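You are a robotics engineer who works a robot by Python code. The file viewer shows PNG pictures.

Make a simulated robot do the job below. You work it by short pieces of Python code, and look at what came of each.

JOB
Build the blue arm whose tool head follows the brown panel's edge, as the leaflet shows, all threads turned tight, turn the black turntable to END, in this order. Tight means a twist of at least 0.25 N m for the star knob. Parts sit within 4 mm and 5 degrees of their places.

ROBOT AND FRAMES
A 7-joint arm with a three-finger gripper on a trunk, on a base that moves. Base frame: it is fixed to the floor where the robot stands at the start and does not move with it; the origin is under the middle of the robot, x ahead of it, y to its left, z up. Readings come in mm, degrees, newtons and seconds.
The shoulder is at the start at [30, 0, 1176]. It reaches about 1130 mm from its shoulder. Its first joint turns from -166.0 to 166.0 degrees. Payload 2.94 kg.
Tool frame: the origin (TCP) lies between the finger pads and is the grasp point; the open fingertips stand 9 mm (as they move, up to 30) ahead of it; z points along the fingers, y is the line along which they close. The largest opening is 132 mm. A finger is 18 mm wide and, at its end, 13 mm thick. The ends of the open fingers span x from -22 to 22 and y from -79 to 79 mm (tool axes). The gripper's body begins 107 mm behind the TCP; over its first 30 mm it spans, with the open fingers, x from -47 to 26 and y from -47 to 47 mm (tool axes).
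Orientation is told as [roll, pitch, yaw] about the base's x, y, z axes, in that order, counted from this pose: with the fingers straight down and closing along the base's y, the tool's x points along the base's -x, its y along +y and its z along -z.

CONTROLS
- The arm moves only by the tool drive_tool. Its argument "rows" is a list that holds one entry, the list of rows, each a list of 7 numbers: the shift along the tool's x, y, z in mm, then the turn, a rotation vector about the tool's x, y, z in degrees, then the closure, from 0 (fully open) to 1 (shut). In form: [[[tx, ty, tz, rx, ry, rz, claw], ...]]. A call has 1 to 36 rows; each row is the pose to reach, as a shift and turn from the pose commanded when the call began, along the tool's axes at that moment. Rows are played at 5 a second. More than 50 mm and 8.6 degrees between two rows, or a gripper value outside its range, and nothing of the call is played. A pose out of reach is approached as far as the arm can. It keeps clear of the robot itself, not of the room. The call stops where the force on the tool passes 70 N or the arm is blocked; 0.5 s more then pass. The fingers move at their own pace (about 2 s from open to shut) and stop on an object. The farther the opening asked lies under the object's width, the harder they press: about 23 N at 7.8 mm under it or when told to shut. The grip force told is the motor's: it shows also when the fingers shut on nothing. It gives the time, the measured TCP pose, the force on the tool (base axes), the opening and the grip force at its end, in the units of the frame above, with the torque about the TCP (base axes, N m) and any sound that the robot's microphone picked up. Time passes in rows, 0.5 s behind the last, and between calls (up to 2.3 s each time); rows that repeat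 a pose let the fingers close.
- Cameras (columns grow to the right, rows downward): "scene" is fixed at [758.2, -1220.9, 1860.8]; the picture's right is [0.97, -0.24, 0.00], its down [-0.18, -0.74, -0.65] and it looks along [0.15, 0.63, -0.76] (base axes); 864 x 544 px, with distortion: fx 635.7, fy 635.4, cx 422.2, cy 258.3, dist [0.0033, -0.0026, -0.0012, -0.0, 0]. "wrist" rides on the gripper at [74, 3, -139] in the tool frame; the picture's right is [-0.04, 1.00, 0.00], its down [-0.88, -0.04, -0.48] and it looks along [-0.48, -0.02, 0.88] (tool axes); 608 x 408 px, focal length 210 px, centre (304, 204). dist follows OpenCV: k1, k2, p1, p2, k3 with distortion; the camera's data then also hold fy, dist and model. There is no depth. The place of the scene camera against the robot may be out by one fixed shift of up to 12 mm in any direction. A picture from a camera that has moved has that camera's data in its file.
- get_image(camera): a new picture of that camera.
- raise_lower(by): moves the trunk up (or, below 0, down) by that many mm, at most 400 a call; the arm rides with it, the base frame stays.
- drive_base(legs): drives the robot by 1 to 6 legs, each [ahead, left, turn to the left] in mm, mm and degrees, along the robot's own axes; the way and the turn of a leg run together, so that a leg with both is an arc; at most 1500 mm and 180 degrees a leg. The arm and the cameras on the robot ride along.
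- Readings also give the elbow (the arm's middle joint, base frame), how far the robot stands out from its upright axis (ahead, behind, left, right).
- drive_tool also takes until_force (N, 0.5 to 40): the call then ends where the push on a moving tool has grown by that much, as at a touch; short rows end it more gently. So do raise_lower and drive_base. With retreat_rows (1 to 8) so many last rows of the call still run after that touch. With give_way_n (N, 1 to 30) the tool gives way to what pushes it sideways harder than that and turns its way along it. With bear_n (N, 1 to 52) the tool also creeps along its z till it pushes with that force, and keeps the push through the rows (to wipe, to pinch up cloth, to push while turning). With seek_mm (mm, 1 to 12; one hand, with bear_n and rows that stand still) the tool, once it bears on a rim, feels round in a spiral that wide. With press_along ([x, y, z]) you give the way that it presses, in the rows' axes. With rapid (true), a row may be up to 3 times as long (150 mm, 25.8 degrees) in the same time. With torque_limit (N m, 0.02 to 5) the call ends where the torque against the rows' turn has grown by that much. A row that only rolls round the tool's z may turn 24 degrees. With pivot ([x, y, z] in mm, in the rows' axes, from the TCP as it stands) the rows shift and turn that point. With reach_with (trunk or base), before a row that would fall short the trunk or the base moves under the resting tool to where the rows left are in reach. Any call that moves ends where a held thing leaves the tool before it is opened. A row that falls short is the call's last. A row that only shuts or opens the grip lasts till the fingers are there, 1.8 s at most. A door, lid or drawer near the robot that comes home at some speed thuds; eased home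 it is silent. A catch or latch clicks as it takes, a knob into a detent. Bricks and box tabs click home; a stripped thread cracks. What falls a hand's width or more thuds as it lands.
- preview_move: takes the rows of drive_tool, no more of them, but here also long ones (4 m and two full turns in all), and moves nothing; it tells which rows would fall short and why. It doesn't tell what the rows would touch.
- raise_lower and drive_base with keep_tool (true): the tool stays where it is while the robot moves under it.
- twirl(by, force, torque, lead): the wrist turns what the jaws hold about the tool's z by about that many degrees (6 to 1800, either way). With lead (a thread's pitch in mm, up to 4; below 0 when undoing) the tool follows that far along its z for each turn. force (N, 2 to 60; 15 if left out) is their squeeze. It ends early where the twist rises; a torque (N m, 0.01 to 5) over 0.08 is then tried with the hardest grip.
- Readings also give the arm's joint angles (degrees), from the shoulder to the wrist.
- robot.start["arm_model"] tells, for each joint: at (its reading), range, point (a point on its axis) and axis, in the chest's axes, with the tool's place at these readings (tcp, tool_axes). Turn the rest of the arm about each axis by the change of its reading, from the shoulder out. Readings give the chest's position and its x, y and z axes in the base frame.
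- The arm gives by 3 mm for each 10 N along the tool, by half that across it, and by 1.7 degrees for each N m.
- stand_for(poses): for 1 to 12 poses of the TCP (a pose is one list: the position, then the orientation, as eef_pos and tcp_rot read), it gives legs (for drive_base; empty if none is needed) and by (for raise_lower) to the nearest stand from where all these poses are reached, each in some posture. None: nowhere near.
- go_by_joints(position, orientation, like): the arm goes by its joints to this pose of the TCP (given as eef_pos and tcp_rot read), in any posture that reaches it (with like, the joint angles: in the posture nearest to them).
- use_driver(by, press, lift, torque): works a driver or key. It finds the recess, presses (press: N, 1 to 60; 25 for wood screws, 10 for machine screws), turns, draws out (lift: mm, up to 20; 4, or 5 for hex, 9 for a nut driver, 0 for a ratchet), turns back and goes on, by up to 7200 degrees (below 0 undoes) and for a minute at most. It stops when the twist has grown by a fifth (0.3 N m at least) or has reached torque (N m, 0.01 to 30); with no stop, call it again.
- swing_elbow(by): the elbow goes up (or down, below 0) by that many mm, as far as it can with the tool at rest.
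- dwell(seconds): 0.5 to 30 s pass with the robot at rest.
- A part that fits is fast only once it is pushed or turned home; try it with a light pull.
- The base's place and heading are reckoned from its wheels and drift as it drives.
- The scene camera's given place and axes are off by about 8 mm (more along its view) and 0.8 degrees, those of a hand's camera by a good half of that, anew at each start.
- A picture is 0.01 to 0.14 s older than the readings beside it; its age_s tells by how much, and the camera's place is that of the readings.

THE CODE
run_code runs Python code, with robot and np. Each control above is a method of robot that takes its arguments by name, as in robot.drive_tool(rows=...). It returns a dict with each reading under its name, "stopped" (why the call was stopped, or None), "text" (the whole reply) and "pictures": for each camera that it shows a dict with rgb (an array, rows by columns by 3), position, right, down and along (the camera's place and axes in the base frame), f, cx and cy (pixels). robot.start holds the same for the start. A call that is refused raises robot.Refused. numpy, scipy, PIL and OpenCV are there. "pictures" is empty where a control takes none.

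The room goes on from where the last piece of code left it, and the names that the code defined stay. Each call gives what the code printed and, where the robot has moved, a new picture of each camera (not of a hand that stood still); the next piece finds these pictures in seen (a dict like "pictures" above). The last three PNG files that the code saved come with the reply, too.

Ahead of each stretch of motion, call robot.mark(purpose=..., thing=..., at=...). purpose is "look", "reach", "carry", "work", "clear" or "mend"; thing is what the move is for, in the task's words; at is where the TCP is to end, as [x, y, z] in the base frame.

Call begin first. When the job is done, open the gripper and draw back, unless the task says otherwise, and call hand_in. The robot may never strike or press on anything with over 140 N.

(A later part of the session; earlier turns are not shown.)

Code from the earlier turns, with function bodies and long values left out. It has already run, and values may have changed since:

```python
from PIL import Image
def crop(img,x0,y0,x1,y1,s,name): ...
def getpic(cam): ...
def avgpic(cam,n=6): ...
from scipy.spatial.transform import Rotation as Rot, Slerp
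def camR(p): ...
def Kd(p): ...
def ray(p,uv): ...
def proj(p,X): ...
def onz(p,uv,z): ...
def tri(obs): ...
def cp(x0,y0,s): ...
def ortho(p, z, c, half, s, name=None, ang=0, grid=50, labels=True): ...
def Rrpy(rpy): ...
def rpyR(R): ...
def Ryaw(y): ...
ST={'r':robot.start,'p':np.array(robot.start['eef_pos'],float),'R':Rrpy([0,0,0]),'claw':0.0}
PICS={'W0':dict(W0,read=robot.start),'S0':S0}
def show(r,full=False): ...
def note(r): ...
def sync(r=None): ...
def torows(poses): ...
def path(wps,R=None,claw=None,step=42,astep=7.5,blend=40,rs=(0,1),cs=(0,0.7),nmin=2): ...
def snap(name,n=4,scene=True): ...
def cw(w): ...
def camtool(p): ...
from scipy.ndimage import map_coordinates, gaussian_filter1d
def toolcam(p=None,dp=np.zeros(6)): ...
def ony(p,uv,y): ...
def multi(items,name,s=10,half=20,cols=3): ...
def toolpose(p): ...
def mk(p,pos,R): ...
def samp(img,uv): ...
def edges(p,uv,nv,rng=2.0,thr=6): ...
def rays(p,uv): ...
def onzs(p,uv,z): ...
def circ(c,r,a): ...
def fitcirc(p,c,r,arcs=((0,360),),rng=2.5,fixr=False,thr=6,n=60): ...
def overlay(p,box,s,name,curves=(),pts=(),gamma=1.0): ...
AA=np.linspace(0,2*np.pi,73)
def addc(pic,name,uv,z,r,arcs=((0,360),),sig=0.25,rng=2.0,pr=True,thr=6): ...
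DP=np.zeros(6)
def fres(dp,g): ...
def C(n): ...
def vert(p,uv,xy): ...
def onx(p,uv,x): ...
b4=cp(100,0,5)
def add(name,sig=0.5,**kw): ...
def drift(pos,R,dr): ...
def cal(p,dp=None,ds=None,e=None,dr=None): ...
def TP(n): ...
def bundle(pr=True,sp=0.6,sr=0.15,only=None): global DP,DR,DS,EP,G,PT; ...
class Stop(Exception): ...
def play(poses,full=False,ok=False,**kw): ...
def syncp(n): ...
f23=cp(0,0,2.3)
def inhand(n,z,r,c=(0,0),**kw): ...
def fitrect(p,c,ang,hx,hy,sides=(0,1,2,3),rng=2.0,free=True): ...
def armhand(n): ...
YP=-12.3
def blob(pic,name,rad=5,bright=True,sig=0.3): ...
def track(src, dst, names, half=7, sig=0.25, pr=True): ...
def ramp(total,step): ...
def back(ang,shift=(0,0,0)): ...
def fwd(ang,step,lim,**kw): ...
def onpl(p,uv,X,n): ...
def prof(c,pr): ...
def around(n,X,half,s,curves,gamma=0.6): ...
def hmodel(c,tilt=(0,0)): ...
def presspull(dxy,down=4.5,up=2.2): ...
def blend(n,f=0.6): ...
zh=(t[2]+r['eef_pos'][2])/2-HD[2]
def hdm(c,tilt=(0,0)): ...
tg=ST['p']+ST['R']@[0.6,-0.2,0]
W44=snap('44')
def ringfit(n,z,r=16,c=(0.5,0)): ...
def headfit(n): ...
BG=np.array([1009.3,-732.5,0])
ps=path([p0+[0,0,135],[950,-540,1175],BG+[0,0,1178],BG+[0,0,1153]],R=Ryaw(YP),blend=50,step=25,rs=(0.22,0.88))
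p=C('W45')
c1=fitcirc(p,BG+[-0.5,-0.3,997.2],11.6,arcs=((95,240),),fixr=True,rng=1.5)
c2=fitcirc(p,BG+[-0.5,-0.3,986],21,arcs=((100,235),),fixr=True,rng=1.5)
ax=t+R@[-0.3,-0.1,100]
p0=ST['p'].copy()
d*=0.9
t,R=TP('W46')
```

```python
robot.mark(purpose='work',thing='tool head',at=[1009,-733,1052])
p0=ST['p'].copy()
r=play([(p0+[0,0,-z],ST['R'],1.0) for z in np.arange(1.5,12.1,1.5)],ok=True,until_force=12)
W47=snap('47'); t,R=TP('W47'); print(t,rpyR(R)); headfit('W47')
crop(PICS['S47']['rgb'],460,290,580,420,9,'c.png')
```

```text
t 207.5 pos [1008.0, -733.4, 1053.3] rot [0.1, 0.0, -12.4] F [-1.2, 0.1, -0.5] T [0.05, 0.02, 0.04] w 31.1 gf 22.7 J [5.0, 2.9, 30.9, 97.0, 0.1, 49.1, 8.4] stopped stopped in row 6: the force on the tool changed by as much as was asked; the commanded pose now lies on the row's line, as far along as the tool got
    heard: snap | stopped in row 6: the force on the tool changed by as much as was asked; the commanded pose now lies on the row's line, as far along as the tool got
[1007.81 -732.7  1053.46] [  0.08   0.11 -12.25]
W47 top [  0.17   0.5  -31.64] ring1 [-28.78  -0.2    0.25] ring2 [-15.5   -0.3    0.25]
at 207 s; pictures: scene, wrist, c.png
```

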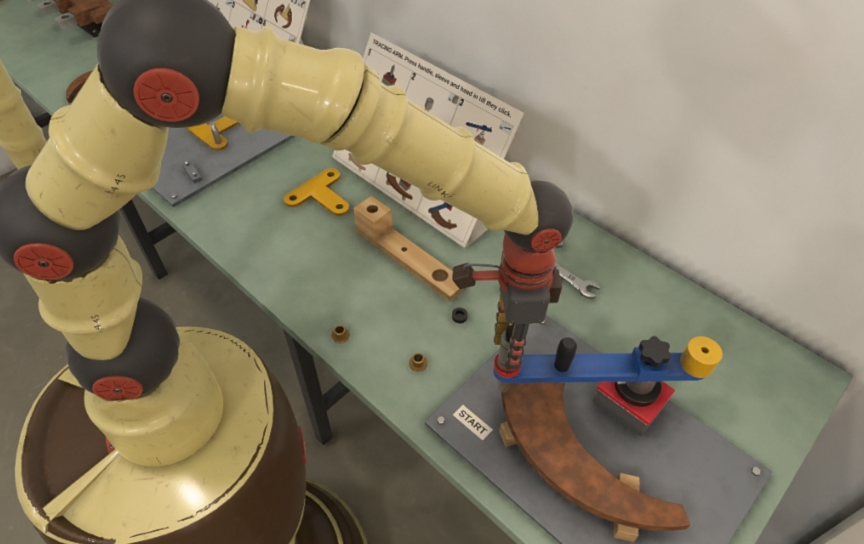

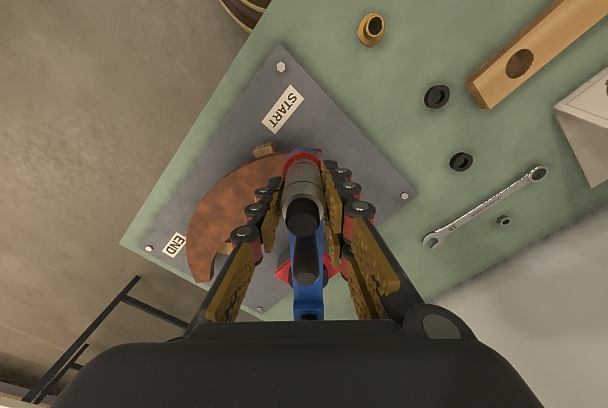

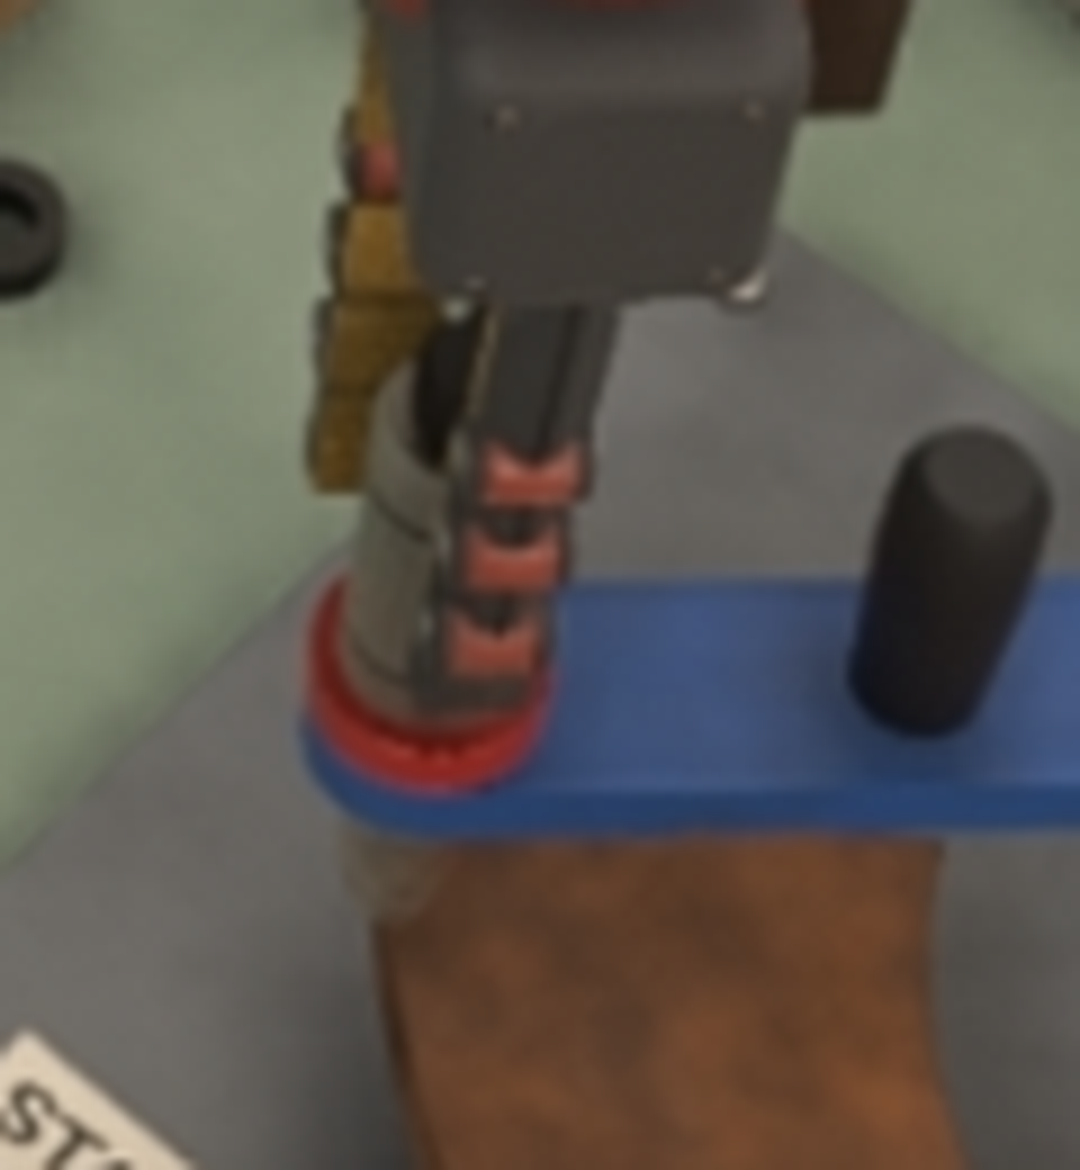

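```python
p0=ST['p'].copy()
r=play([(p0+[0,0,z],ST['R'],1.0) for z in (1.6,3.2,4.8,4.8,4.8)])
W48=snap('48'); headfit('W48'); print(TP('W48')[0])
p=C('W4'); zl=856
E=np.array([onz(p,b4(*u),zl) for u in [(288,619),(168,733),(230,791)]]); ec=(E[0]+E[2])/2
p=C('W39'); Sx=np.array([onz(p,f23(*u),zl) for u in [(666,193),(697,225),(629,309),(598,279)]]); scn=Sx.mean(0)
CEN=np.array([1223.2,-780.4,0])
for nm,X in (('END',ec),('START',scn),('pOS',PT['pOS']),('pOE',PT['pOE']),('hole',PT['smB']),('big',PT['bigB'])):
    d=X-CEN; print(nm,np.degrees(np.arctan2(d[1],d[0]))%360,np.hypot(d[0],d[1]))
ortho(C('W4'),856,(1150,-850),280,2,'a.png');
```

```text
t 208.8 pos [1009.4, -733.6, 1057.5] rot [0.1, 0.1, -12.4] F [-0.7, -0.4, -2.8] T [0.0, 0.03, 0.04] w 31.1 gf 23.5 J [5.0, 2.7, 30.6, 96.9, 0.1, 49.6, 8.5] stopped None
    mean force: [-0.85, 0.55, -4.77] | heard: pop
W48 top [ -0.26   0.6  -31.64] ring1 [-32.51  -0.4    0.25] ring2 [-16.29  -0.2    0.  ]
[1010.01 -733.32 1057.57]
END 252.11032379126874 271.2333883826257
START 174.1035689084355 269.9281444027364
pOS 160.99993740899407 219.23721656043855
pOE 264.78798107908415 219.0881842033146
hole 167.70984624126004 134.80766548278726
big 167.4916003049014 219.38526491476281
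at 209 s; pictures: scene, wrist, a.png
```

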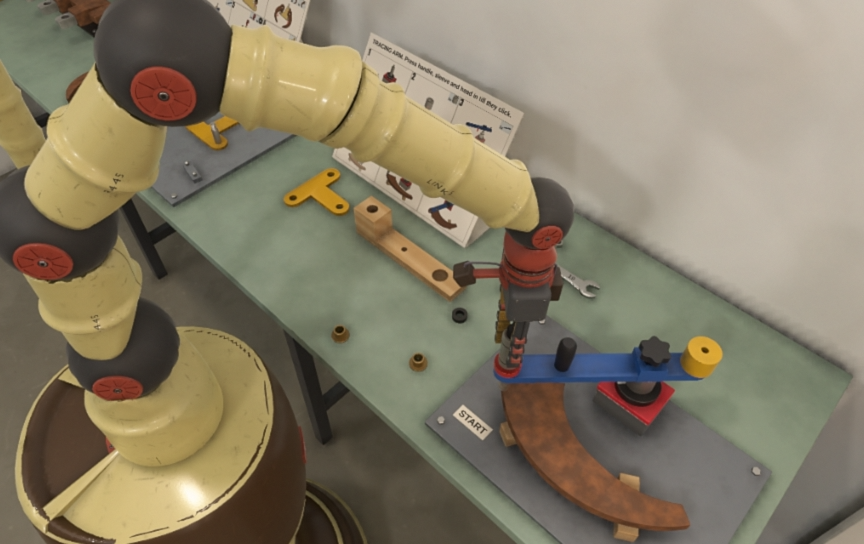

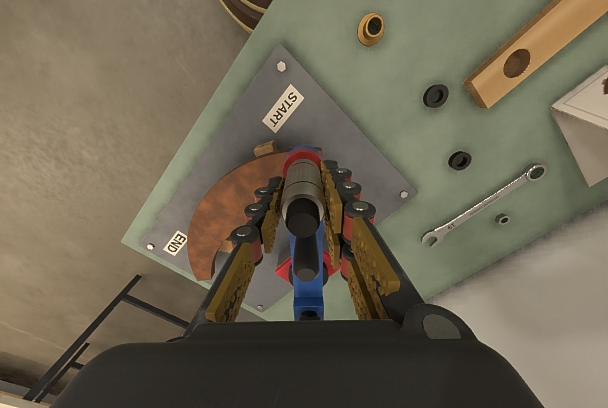

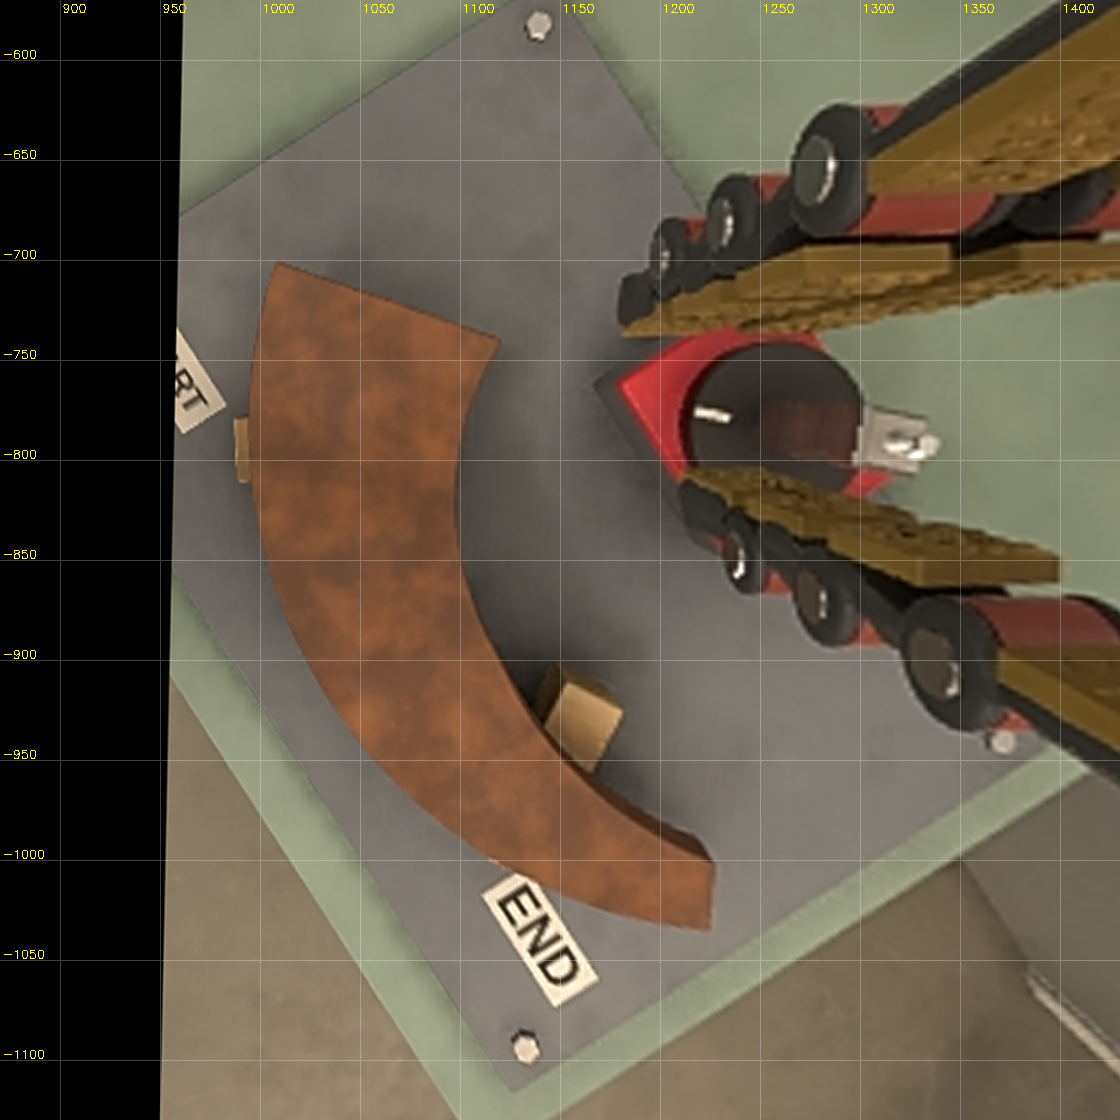

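```python
robot.mark(purpose='mend',thing='tool head',at=[1009,-733,1053])
p0=ST['p'].copy()
r=play(path([p0+[0,0,31]],step=12))
W49=snap('49'); print(TP('W49')[0])
crop(PICS['S49']['rgb'],460,290,580,420,7,'b.png')
a=PICS['S49']['rgb'][370:381,495:522]; b=PICS['S47']['rgb'][370:381,495:522]; print('sleeve diff',np.abs(a[4:]-b[4:]).mean())
```

```text
t 210.0 pos [1010.7, -734.2, 1089.0] rot [0.2, 0.0, -12.4] F [0.1, 0.6, -4.2] T [-0.02, -0.02, -0.01] w 31.1 gf 22.5 J [5.1, 1.2, 28.9, 96.5, 0.2, 53.2, 8.3] stopped None
[1008.07 -735.49 1087.84]
sleeve diff 2.7235449735449735
at 210 s; pictures: scene, wrist, b.png
```

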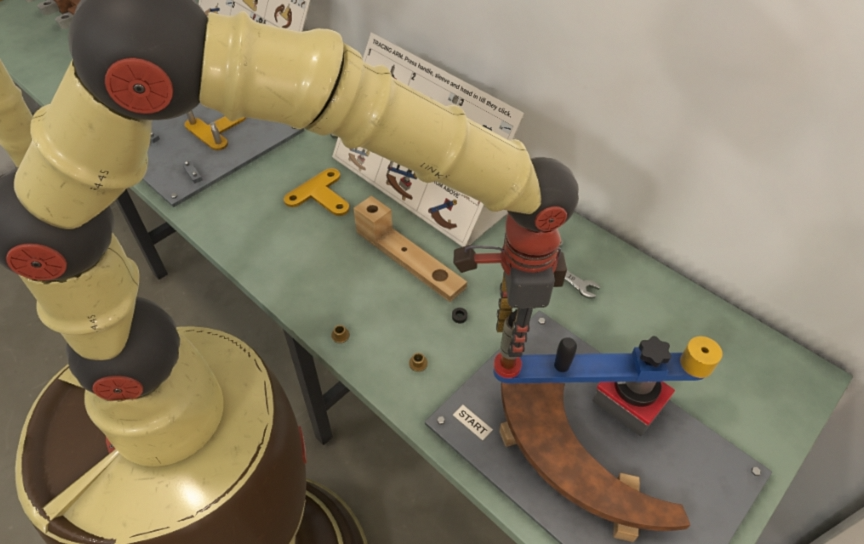

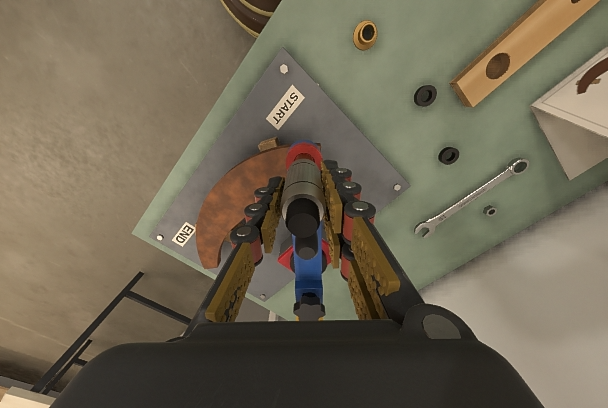

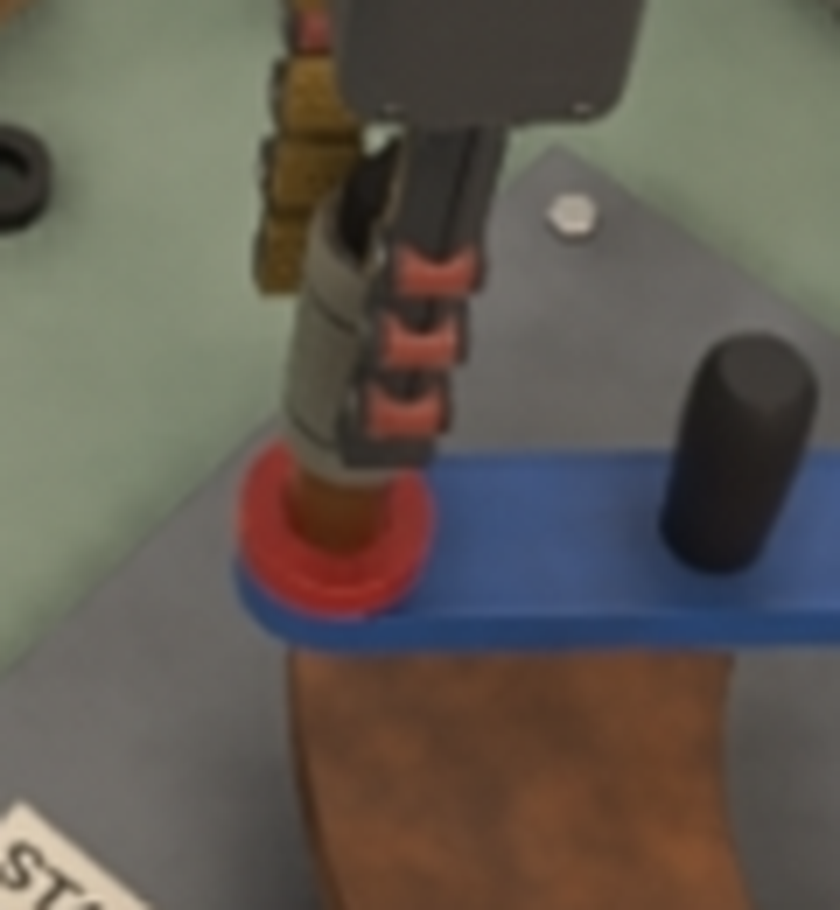

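```python
p0=ST['p'].copy(); tg=np.array([p0[0]-0.3,p0[1],1053.3-9.5])
r=play(path([tg],step=4)+[(tg,ST['R'],1.0)]*2,ok=True,until_force=28)
W50=snap('50'); headfit('W50'); print(TP('W50')[0])
crop(PICS['S50']['rgb'],460,290,580,420,9,'b.png')
```

```text
t 213.3 pos [1008.0, -733.4, 1052.9] rot [0.1, -0.1, -12.5] F [-6.0, -0.5, 20.3] T [0.04, 0.18, -0.04] w 31.1 gf 22.8 J [4.9, 3.5, 30.8, 96.5, 0.1, 49.1, 8.6] stopped None
    mean force: [-5.21, 0.02, 20.61] | heard: snap
W50 top [ -0.07   0.55 -31.64] ring1 [-29.8   -0.3    0.25] ring2 [-15.74  -0.3    0.25]
[1009.56 -732.21 1053.19]
at 213 s; pictures: scene, wrist, b.png
```

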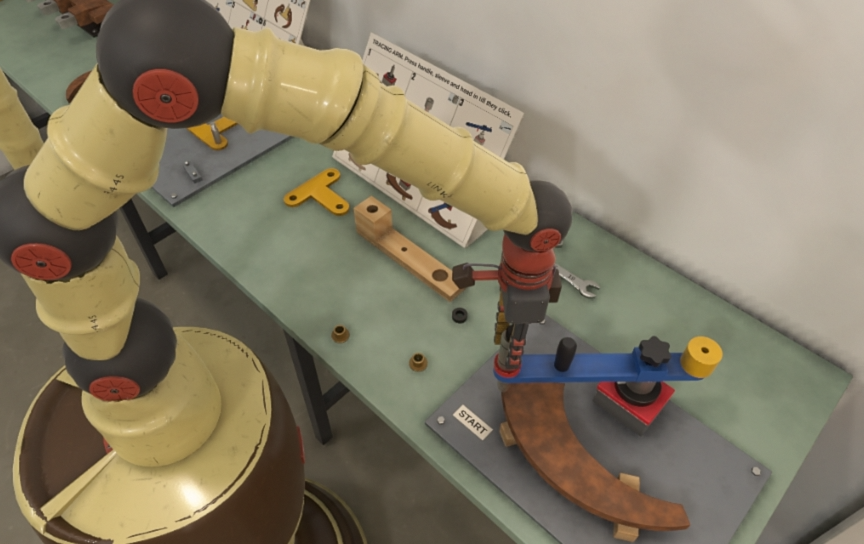

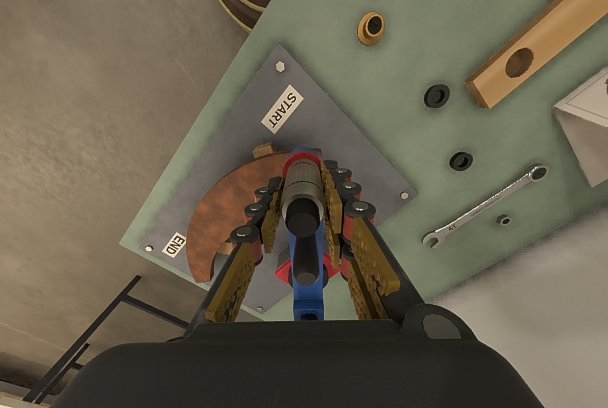

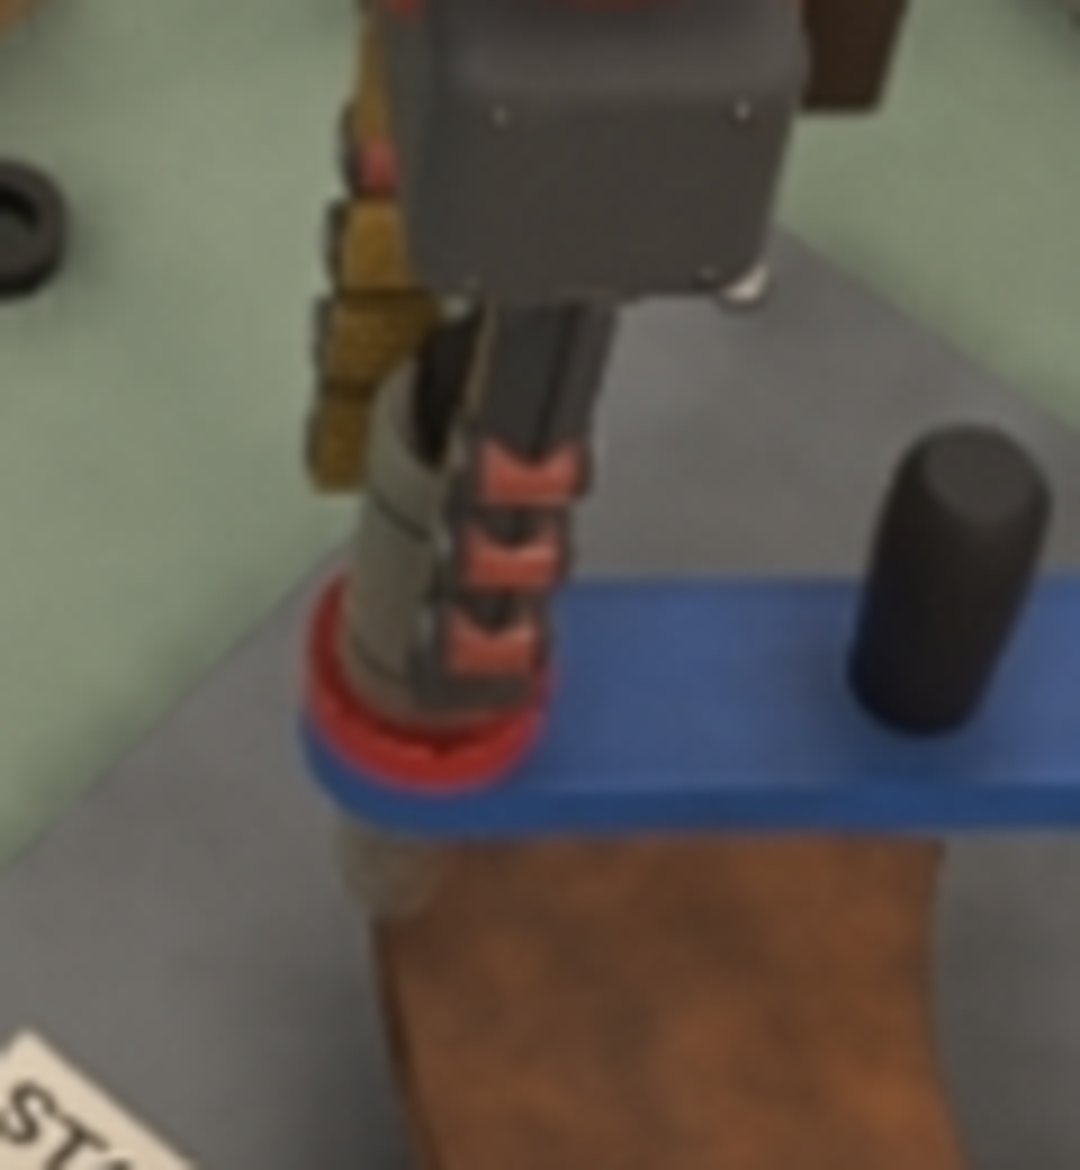

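```python
robot.mark(purpose='work',thing='tool head',at=[1009,-733,1053])
p0=ST['p']+[-0.3,0,9.5]; PN=p0.copy()
r=play([(p0+[0,0,z],ST['R'],1.0) for z in (-6,-2,0.5,2,3.4,3.4,3.4,3.4)])
```

```text
t 215.4 pos [1007.7, -733.6, 1057.1] rot [0.0, -0.1, -12.3] F [-0.5, 0.1, -3.3] T [0.02, 0.0, 0.01] w 31.1 gf 22.9 J [5.0, 2.6, 30.7, 97.1, 0.0, 49.4, 8.5] stopped None
    mean force: [0.07, 0.4, -7.7] | heard: pop
at 215 s; pictures: scene, wrist
```

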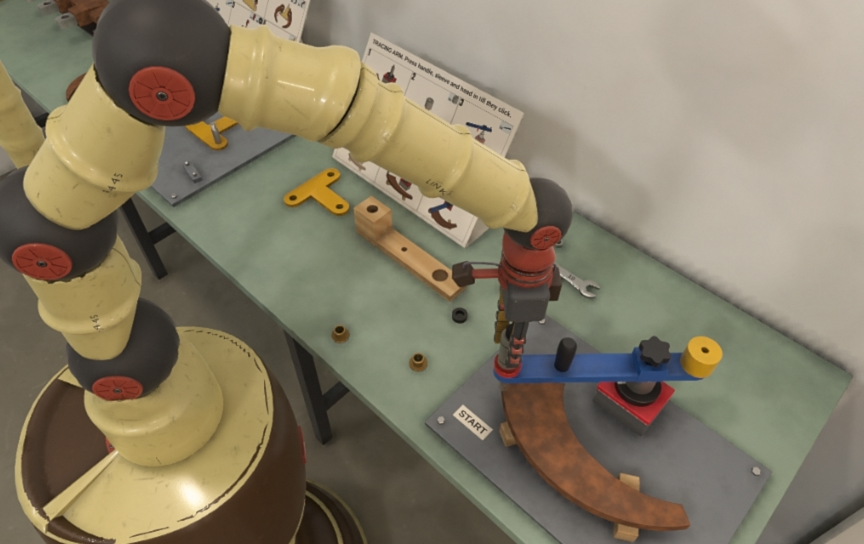

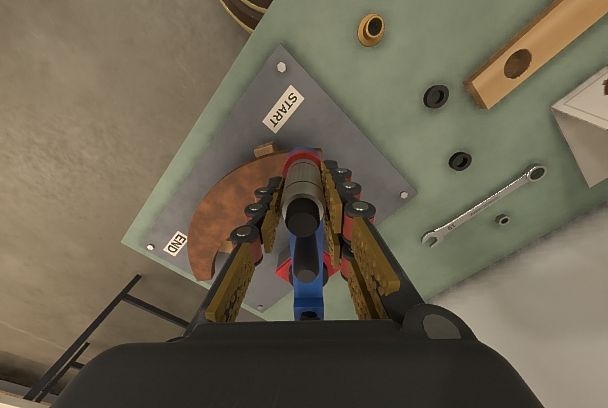

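```python
robot.mark(purpose='mend',thing='tool head',at=[1009,-733,1053])
p0=ST['p'].copy()
r=play(path([p0+[0,0,30]],step=12))
tg=PN+[0,0,-7]
r=play(path([tg],step=5)+[(tg,ST['R'],1.0)]*2,ok=True,until_force=28)
W51=snap('51'); print(TP('W51')[0])
if 'snap' in r['text'] and not r['stopped']:
    robot.mark(purpose='work',thing='tool head',at=[1009,-733,1053])
    r=play([(PN+[0,0,z],ST['R'],1.0) for z in (-4,-1,0.8,1.9,1.9,1.9,1.9)])
W52=snap('52'); print(TP('W52')[0]); headfit('W52')
Image.fromarray(np.hstack([overlay(PICS[n],(485,320,545,410),9,None) for n in ('S47','S51','S52')])).save('a.png')
```

```text
t 216.5 pos [1007.7, -734.3, 1086.4] rot [0.0, -0.2, -12.3] F [1.0, 0.3, -2.8] T [0.0, -0.04, 0.0] w 31.1 gf 22.7 J [5.0, 1.1, 29.0, 96.8, 0.1, 52.7, 8.5] stopped None
t 219.2 pos [1007.7, -733.2, 1052.7] rot [0.0, -0.1, -12.4] F [-4.1, -0.2, 14.5] T [-0.01, 0.14, -0.03] w 31.1 gf 23.4 J [5.0, 3.3, 30.8, 96.7, 0.1, 49.1, 8.5] stopped None
    mean force: [-2.87, -0.4, 13.3] | heard: snap
[1007.9  -732.78 1054.25]
t 220.7 pos [1007.7, -732.8, 1053.0] rot [0.0, -0.1, -12.4] F [0.6, 0.5, -6.6] T [0.03, -0.05, -0.02] w 31.1 gf 23.0 J [5.0, 2.7, 30.9, 97.2, 0.1, 49.0, 8.6] stopped None
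    mean force: [0.69, 0.46, -6.17]
[1007.99 -732.43 1054.5 ]
W52 top [  0.08   0.44 -31.64] ring1 [-30.23  -0.2    0.25] ring2 [-16.49  -0.3    0.25]
at 221 s; pictures: scene, wrist, a.png
```

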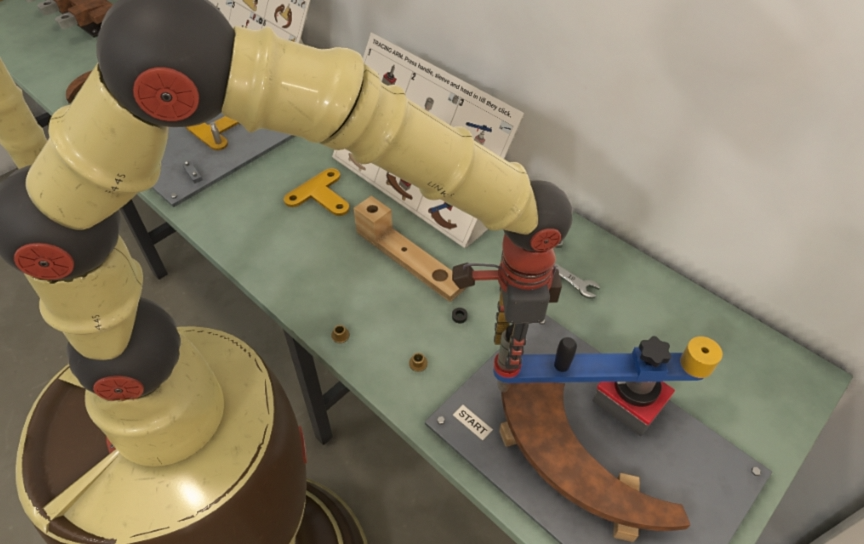

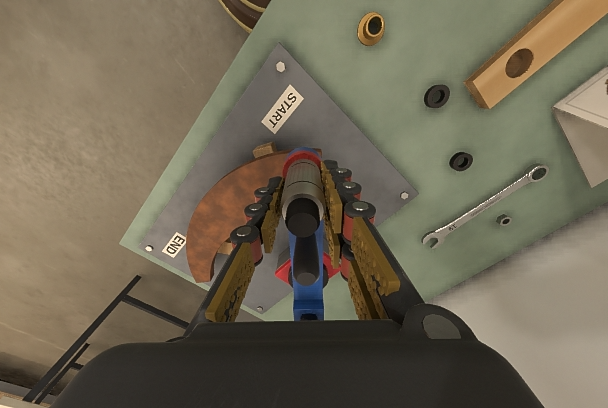

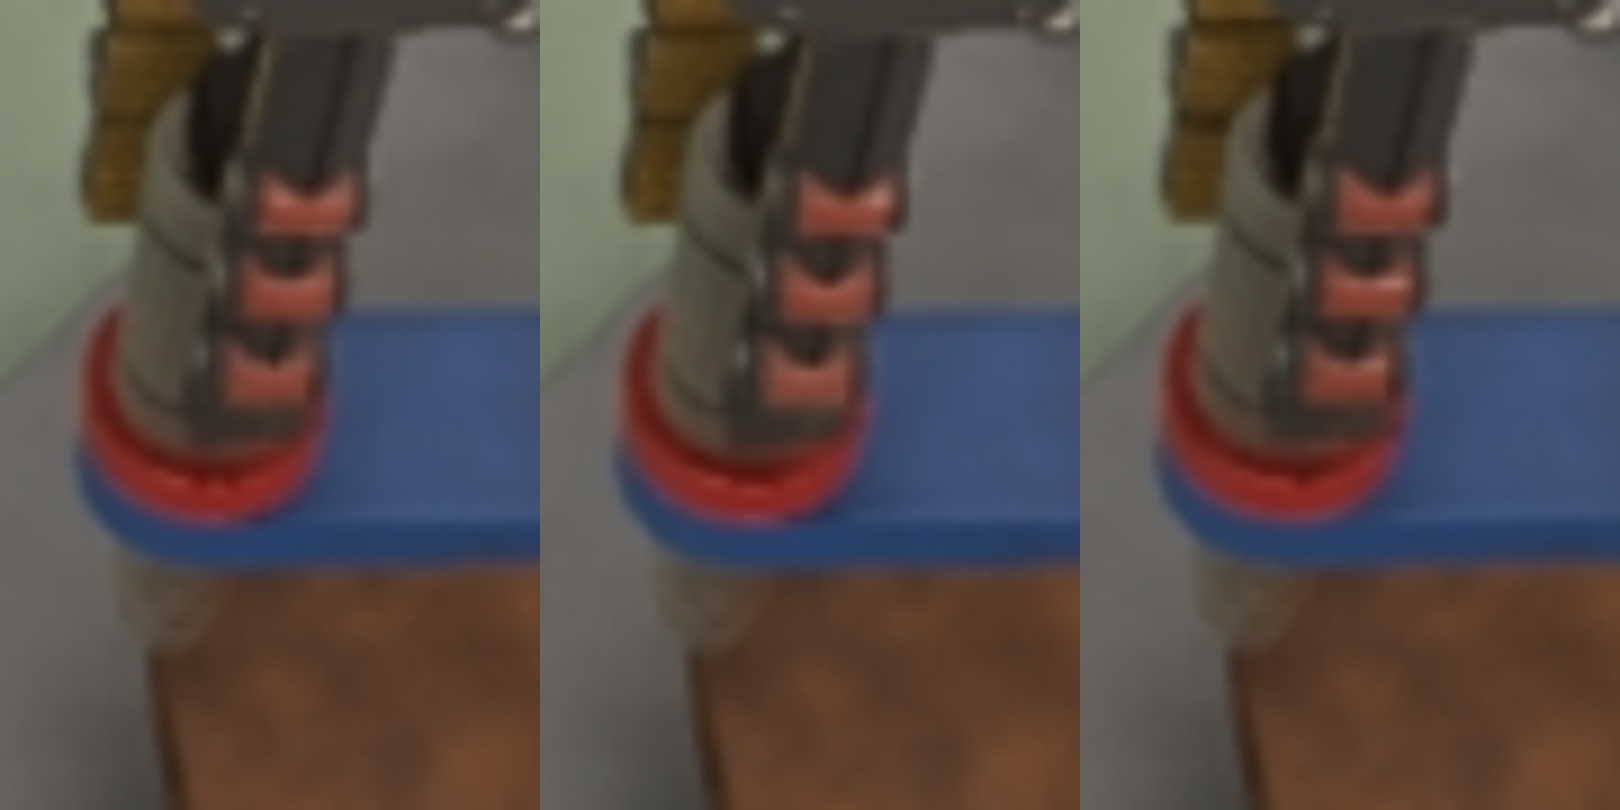

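```python
robot.mark(purpose='clear',thing='tool head',at=[1009,-733,1053])
r=play([(PN+[0,0,-0.6],ST['R'],1.0),(PN+[0,0,-0.6],ST['R'],cw(54))])
ST['p']=np.array([1008.4,-733.0,1053.0]); ST['R']=Rrpy([0.05,-0.05,-12.35])
HA=PT['smB'].copy(); HA[2]=1036
robot.mark(purpose='reach',thing='black handle',at=[float(x) for x in HA])
r=play(path([HA],R=Ryaw(-12.4),step=18))
W53=snap('53'); t,R=TP('W53'); print(t,rpyR(R))
zt2=(t[2]+r['eef_pos'][2])/2-1048.7
print('top',inhand('W53',zt2,9.3,c=(-0.5,0),thr=1.5))
overlay(toolcam(W53,DP),(204,0,404,330),3.6,'a.png');
```

```text
t 221.8 pos [1007.5, -733.2, 1051.6] rot [0.0, -0.1, -12.4] F [1.0, -0.4, 0.7] T [-0.01, -0.01, 0.01] w 53.7 gf 0.1 J [5.0, 2.9, 30.9, 97.1, 0.1, 48.9, 8.6] stopped None
t 223.7 pos [1091.2, -750.9, 1035.7] rot [0.0, 0.0, -12.4] F [0.4, 0.4, 0.0] T [-0.03, -0.01, 0.04] w 53.7 gf 0.0 J [6.2, 14.9, 28.3, 84.6, 0.1, 52.0, 7.4] stopped None
[1091.35 -751.87 1035.04] [  0.11   0.12 -12.45]
top (array([ -1.99,  -0.02, -13.33]), np.float64(9.287625846761868), np.float64(0.1390005930667435))
at 224 s; pictures: scene, wrist, a.png
```

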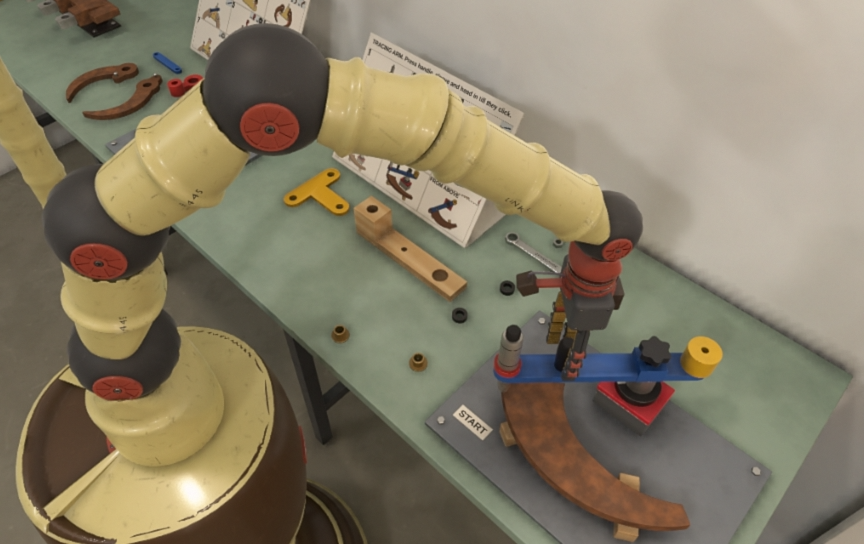

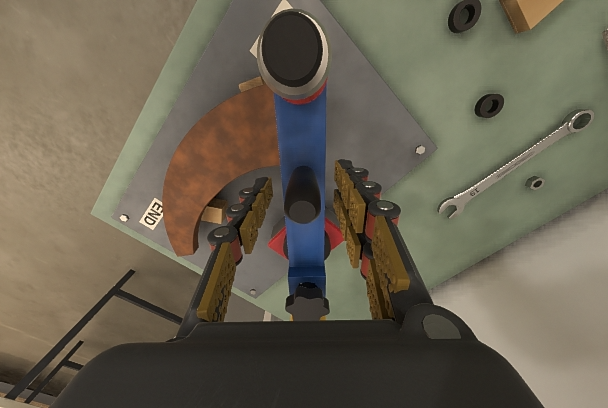

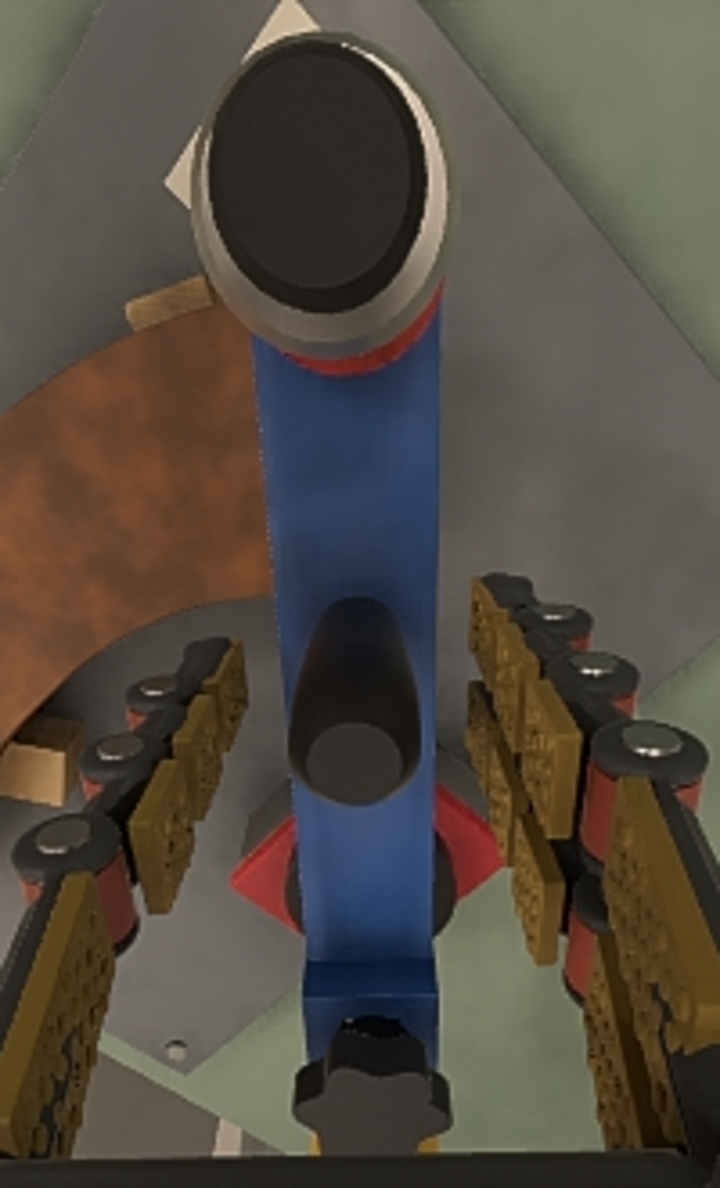

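```python
r=play([(ST['p'],ST['R'],1.0)])
A0=ST['p'].copy(); RA0=ST['R'].copy(); CC=A0+RA0@[-135.6,0,0]; print(CC)
def arc(a,dz=0):
    Q=Rot.from_euler('z',a,degrees=True).as_matrix(); return (CC+Q@(A0-CC)+[0,0,dz],Q@RA0,1.0)
robot.mark(purpose='work',thing='black turntable',at=[float(x) for x in arc(90.5)[0]])
r=play([arc(a,-min(1.0,a/10)) for a in ramp(84,3.0)],ok=True,until_force=12)
W54=snap('54')
crop(PICS['S54']['rgb'],480,270,790,544,4,'a.png')
```

```text
t 224.8 pos [1090.6, -750.8, 1033.7] rot [-0.1, 0.3, -12.5] F [1.7, 0.1, 0.1] T [-0.01, 0.0, -0.05] w 26.0 gf 23.3 J [6.1, 15.0, 28.3, 84.5, -0.1, 52.1, 7.6] stopped None
    mean force: [0.02, -0.14, -0.03]
[1223.92 -780.82 1036.  ]
t 233.3 pos [1181.9, -908.0, 1033.0] rot [-0.1, 0.0, 72.0] F [-1.6, 6.1, -0.2] T [0.0, -0.09, 0.22] w 26.0 gf 23.0 J [18.2, 32.9, 20.6, 64.4, 0.2, 61.7, -89.2] stopped None
at 233 s; pictures: scene, wrist, a.png
```

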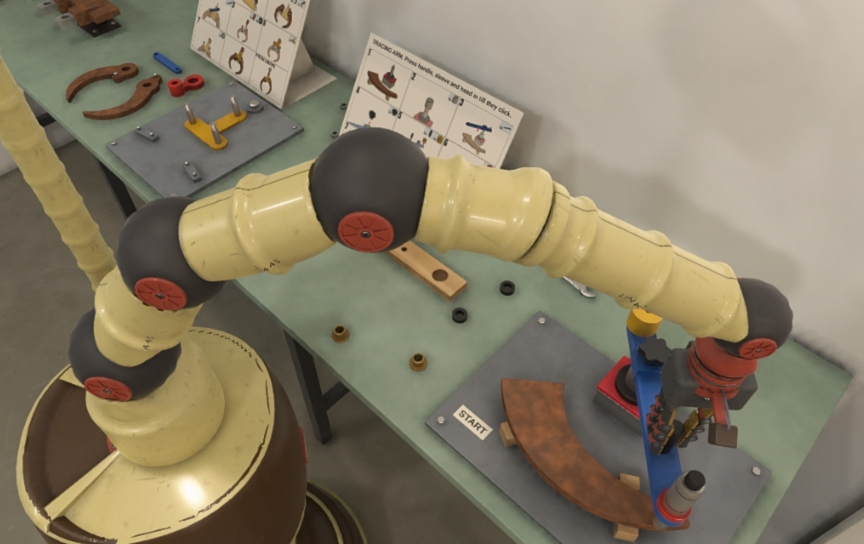

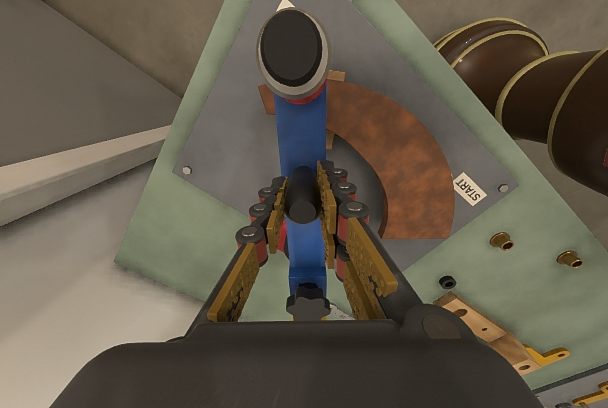

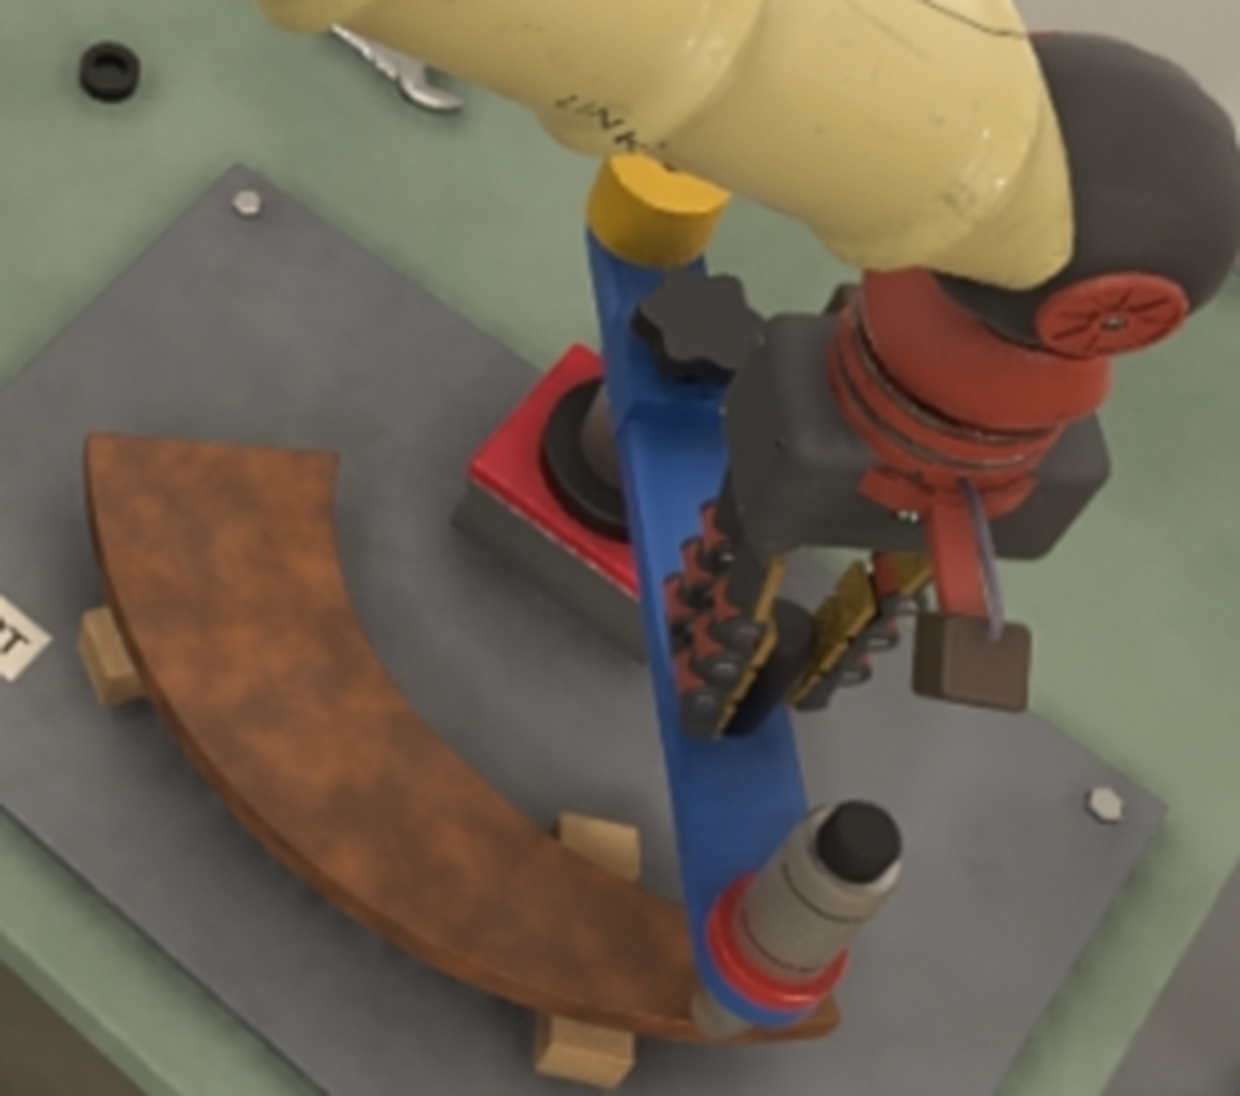

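```python
def arc2(a,dr,dz=-1.3):
    p,R,c=arc(a,dz); return (p+R@[-dr,0,0],R,c)
r=play([arc2(a,min(0.9,(a-84)*0.4)) for a in np.arange(84.7,94.1,0.7)],ok=True,until_force=7)
W55=snap('55'); print(TP('W55')[0],rpyR(TP('W55')[1]))
crop(PICS['S55']['rgb'],480,270,790,544,4,'a.png')
```

```text
t 236.0 pos [1192.9, -912.0, 1034.4] rot [0.1, -0.1, 78.0] F [-1.4, 4.4, 0.0] T [0.04, -0.08, 0.0] w 26.0 gf 22.4 J [18.2, 35.2, 19.5, 61.8, 0.2, 63.3, -95.1] stopped stopped in row 11: the force on the tool changed by as much as was asked; the commanded pose now lies on the row's line, as far along as the tool got
    stopped in row 11: the force on the tool changed by as much as was asked; the commanded pose now lies on the row's line, as far along as the tool got
[1193.48 -912.31 1034.79] [ 0.16 -0.07 78.09]
at 236 s; pictures: scene, wrist, a.png
```

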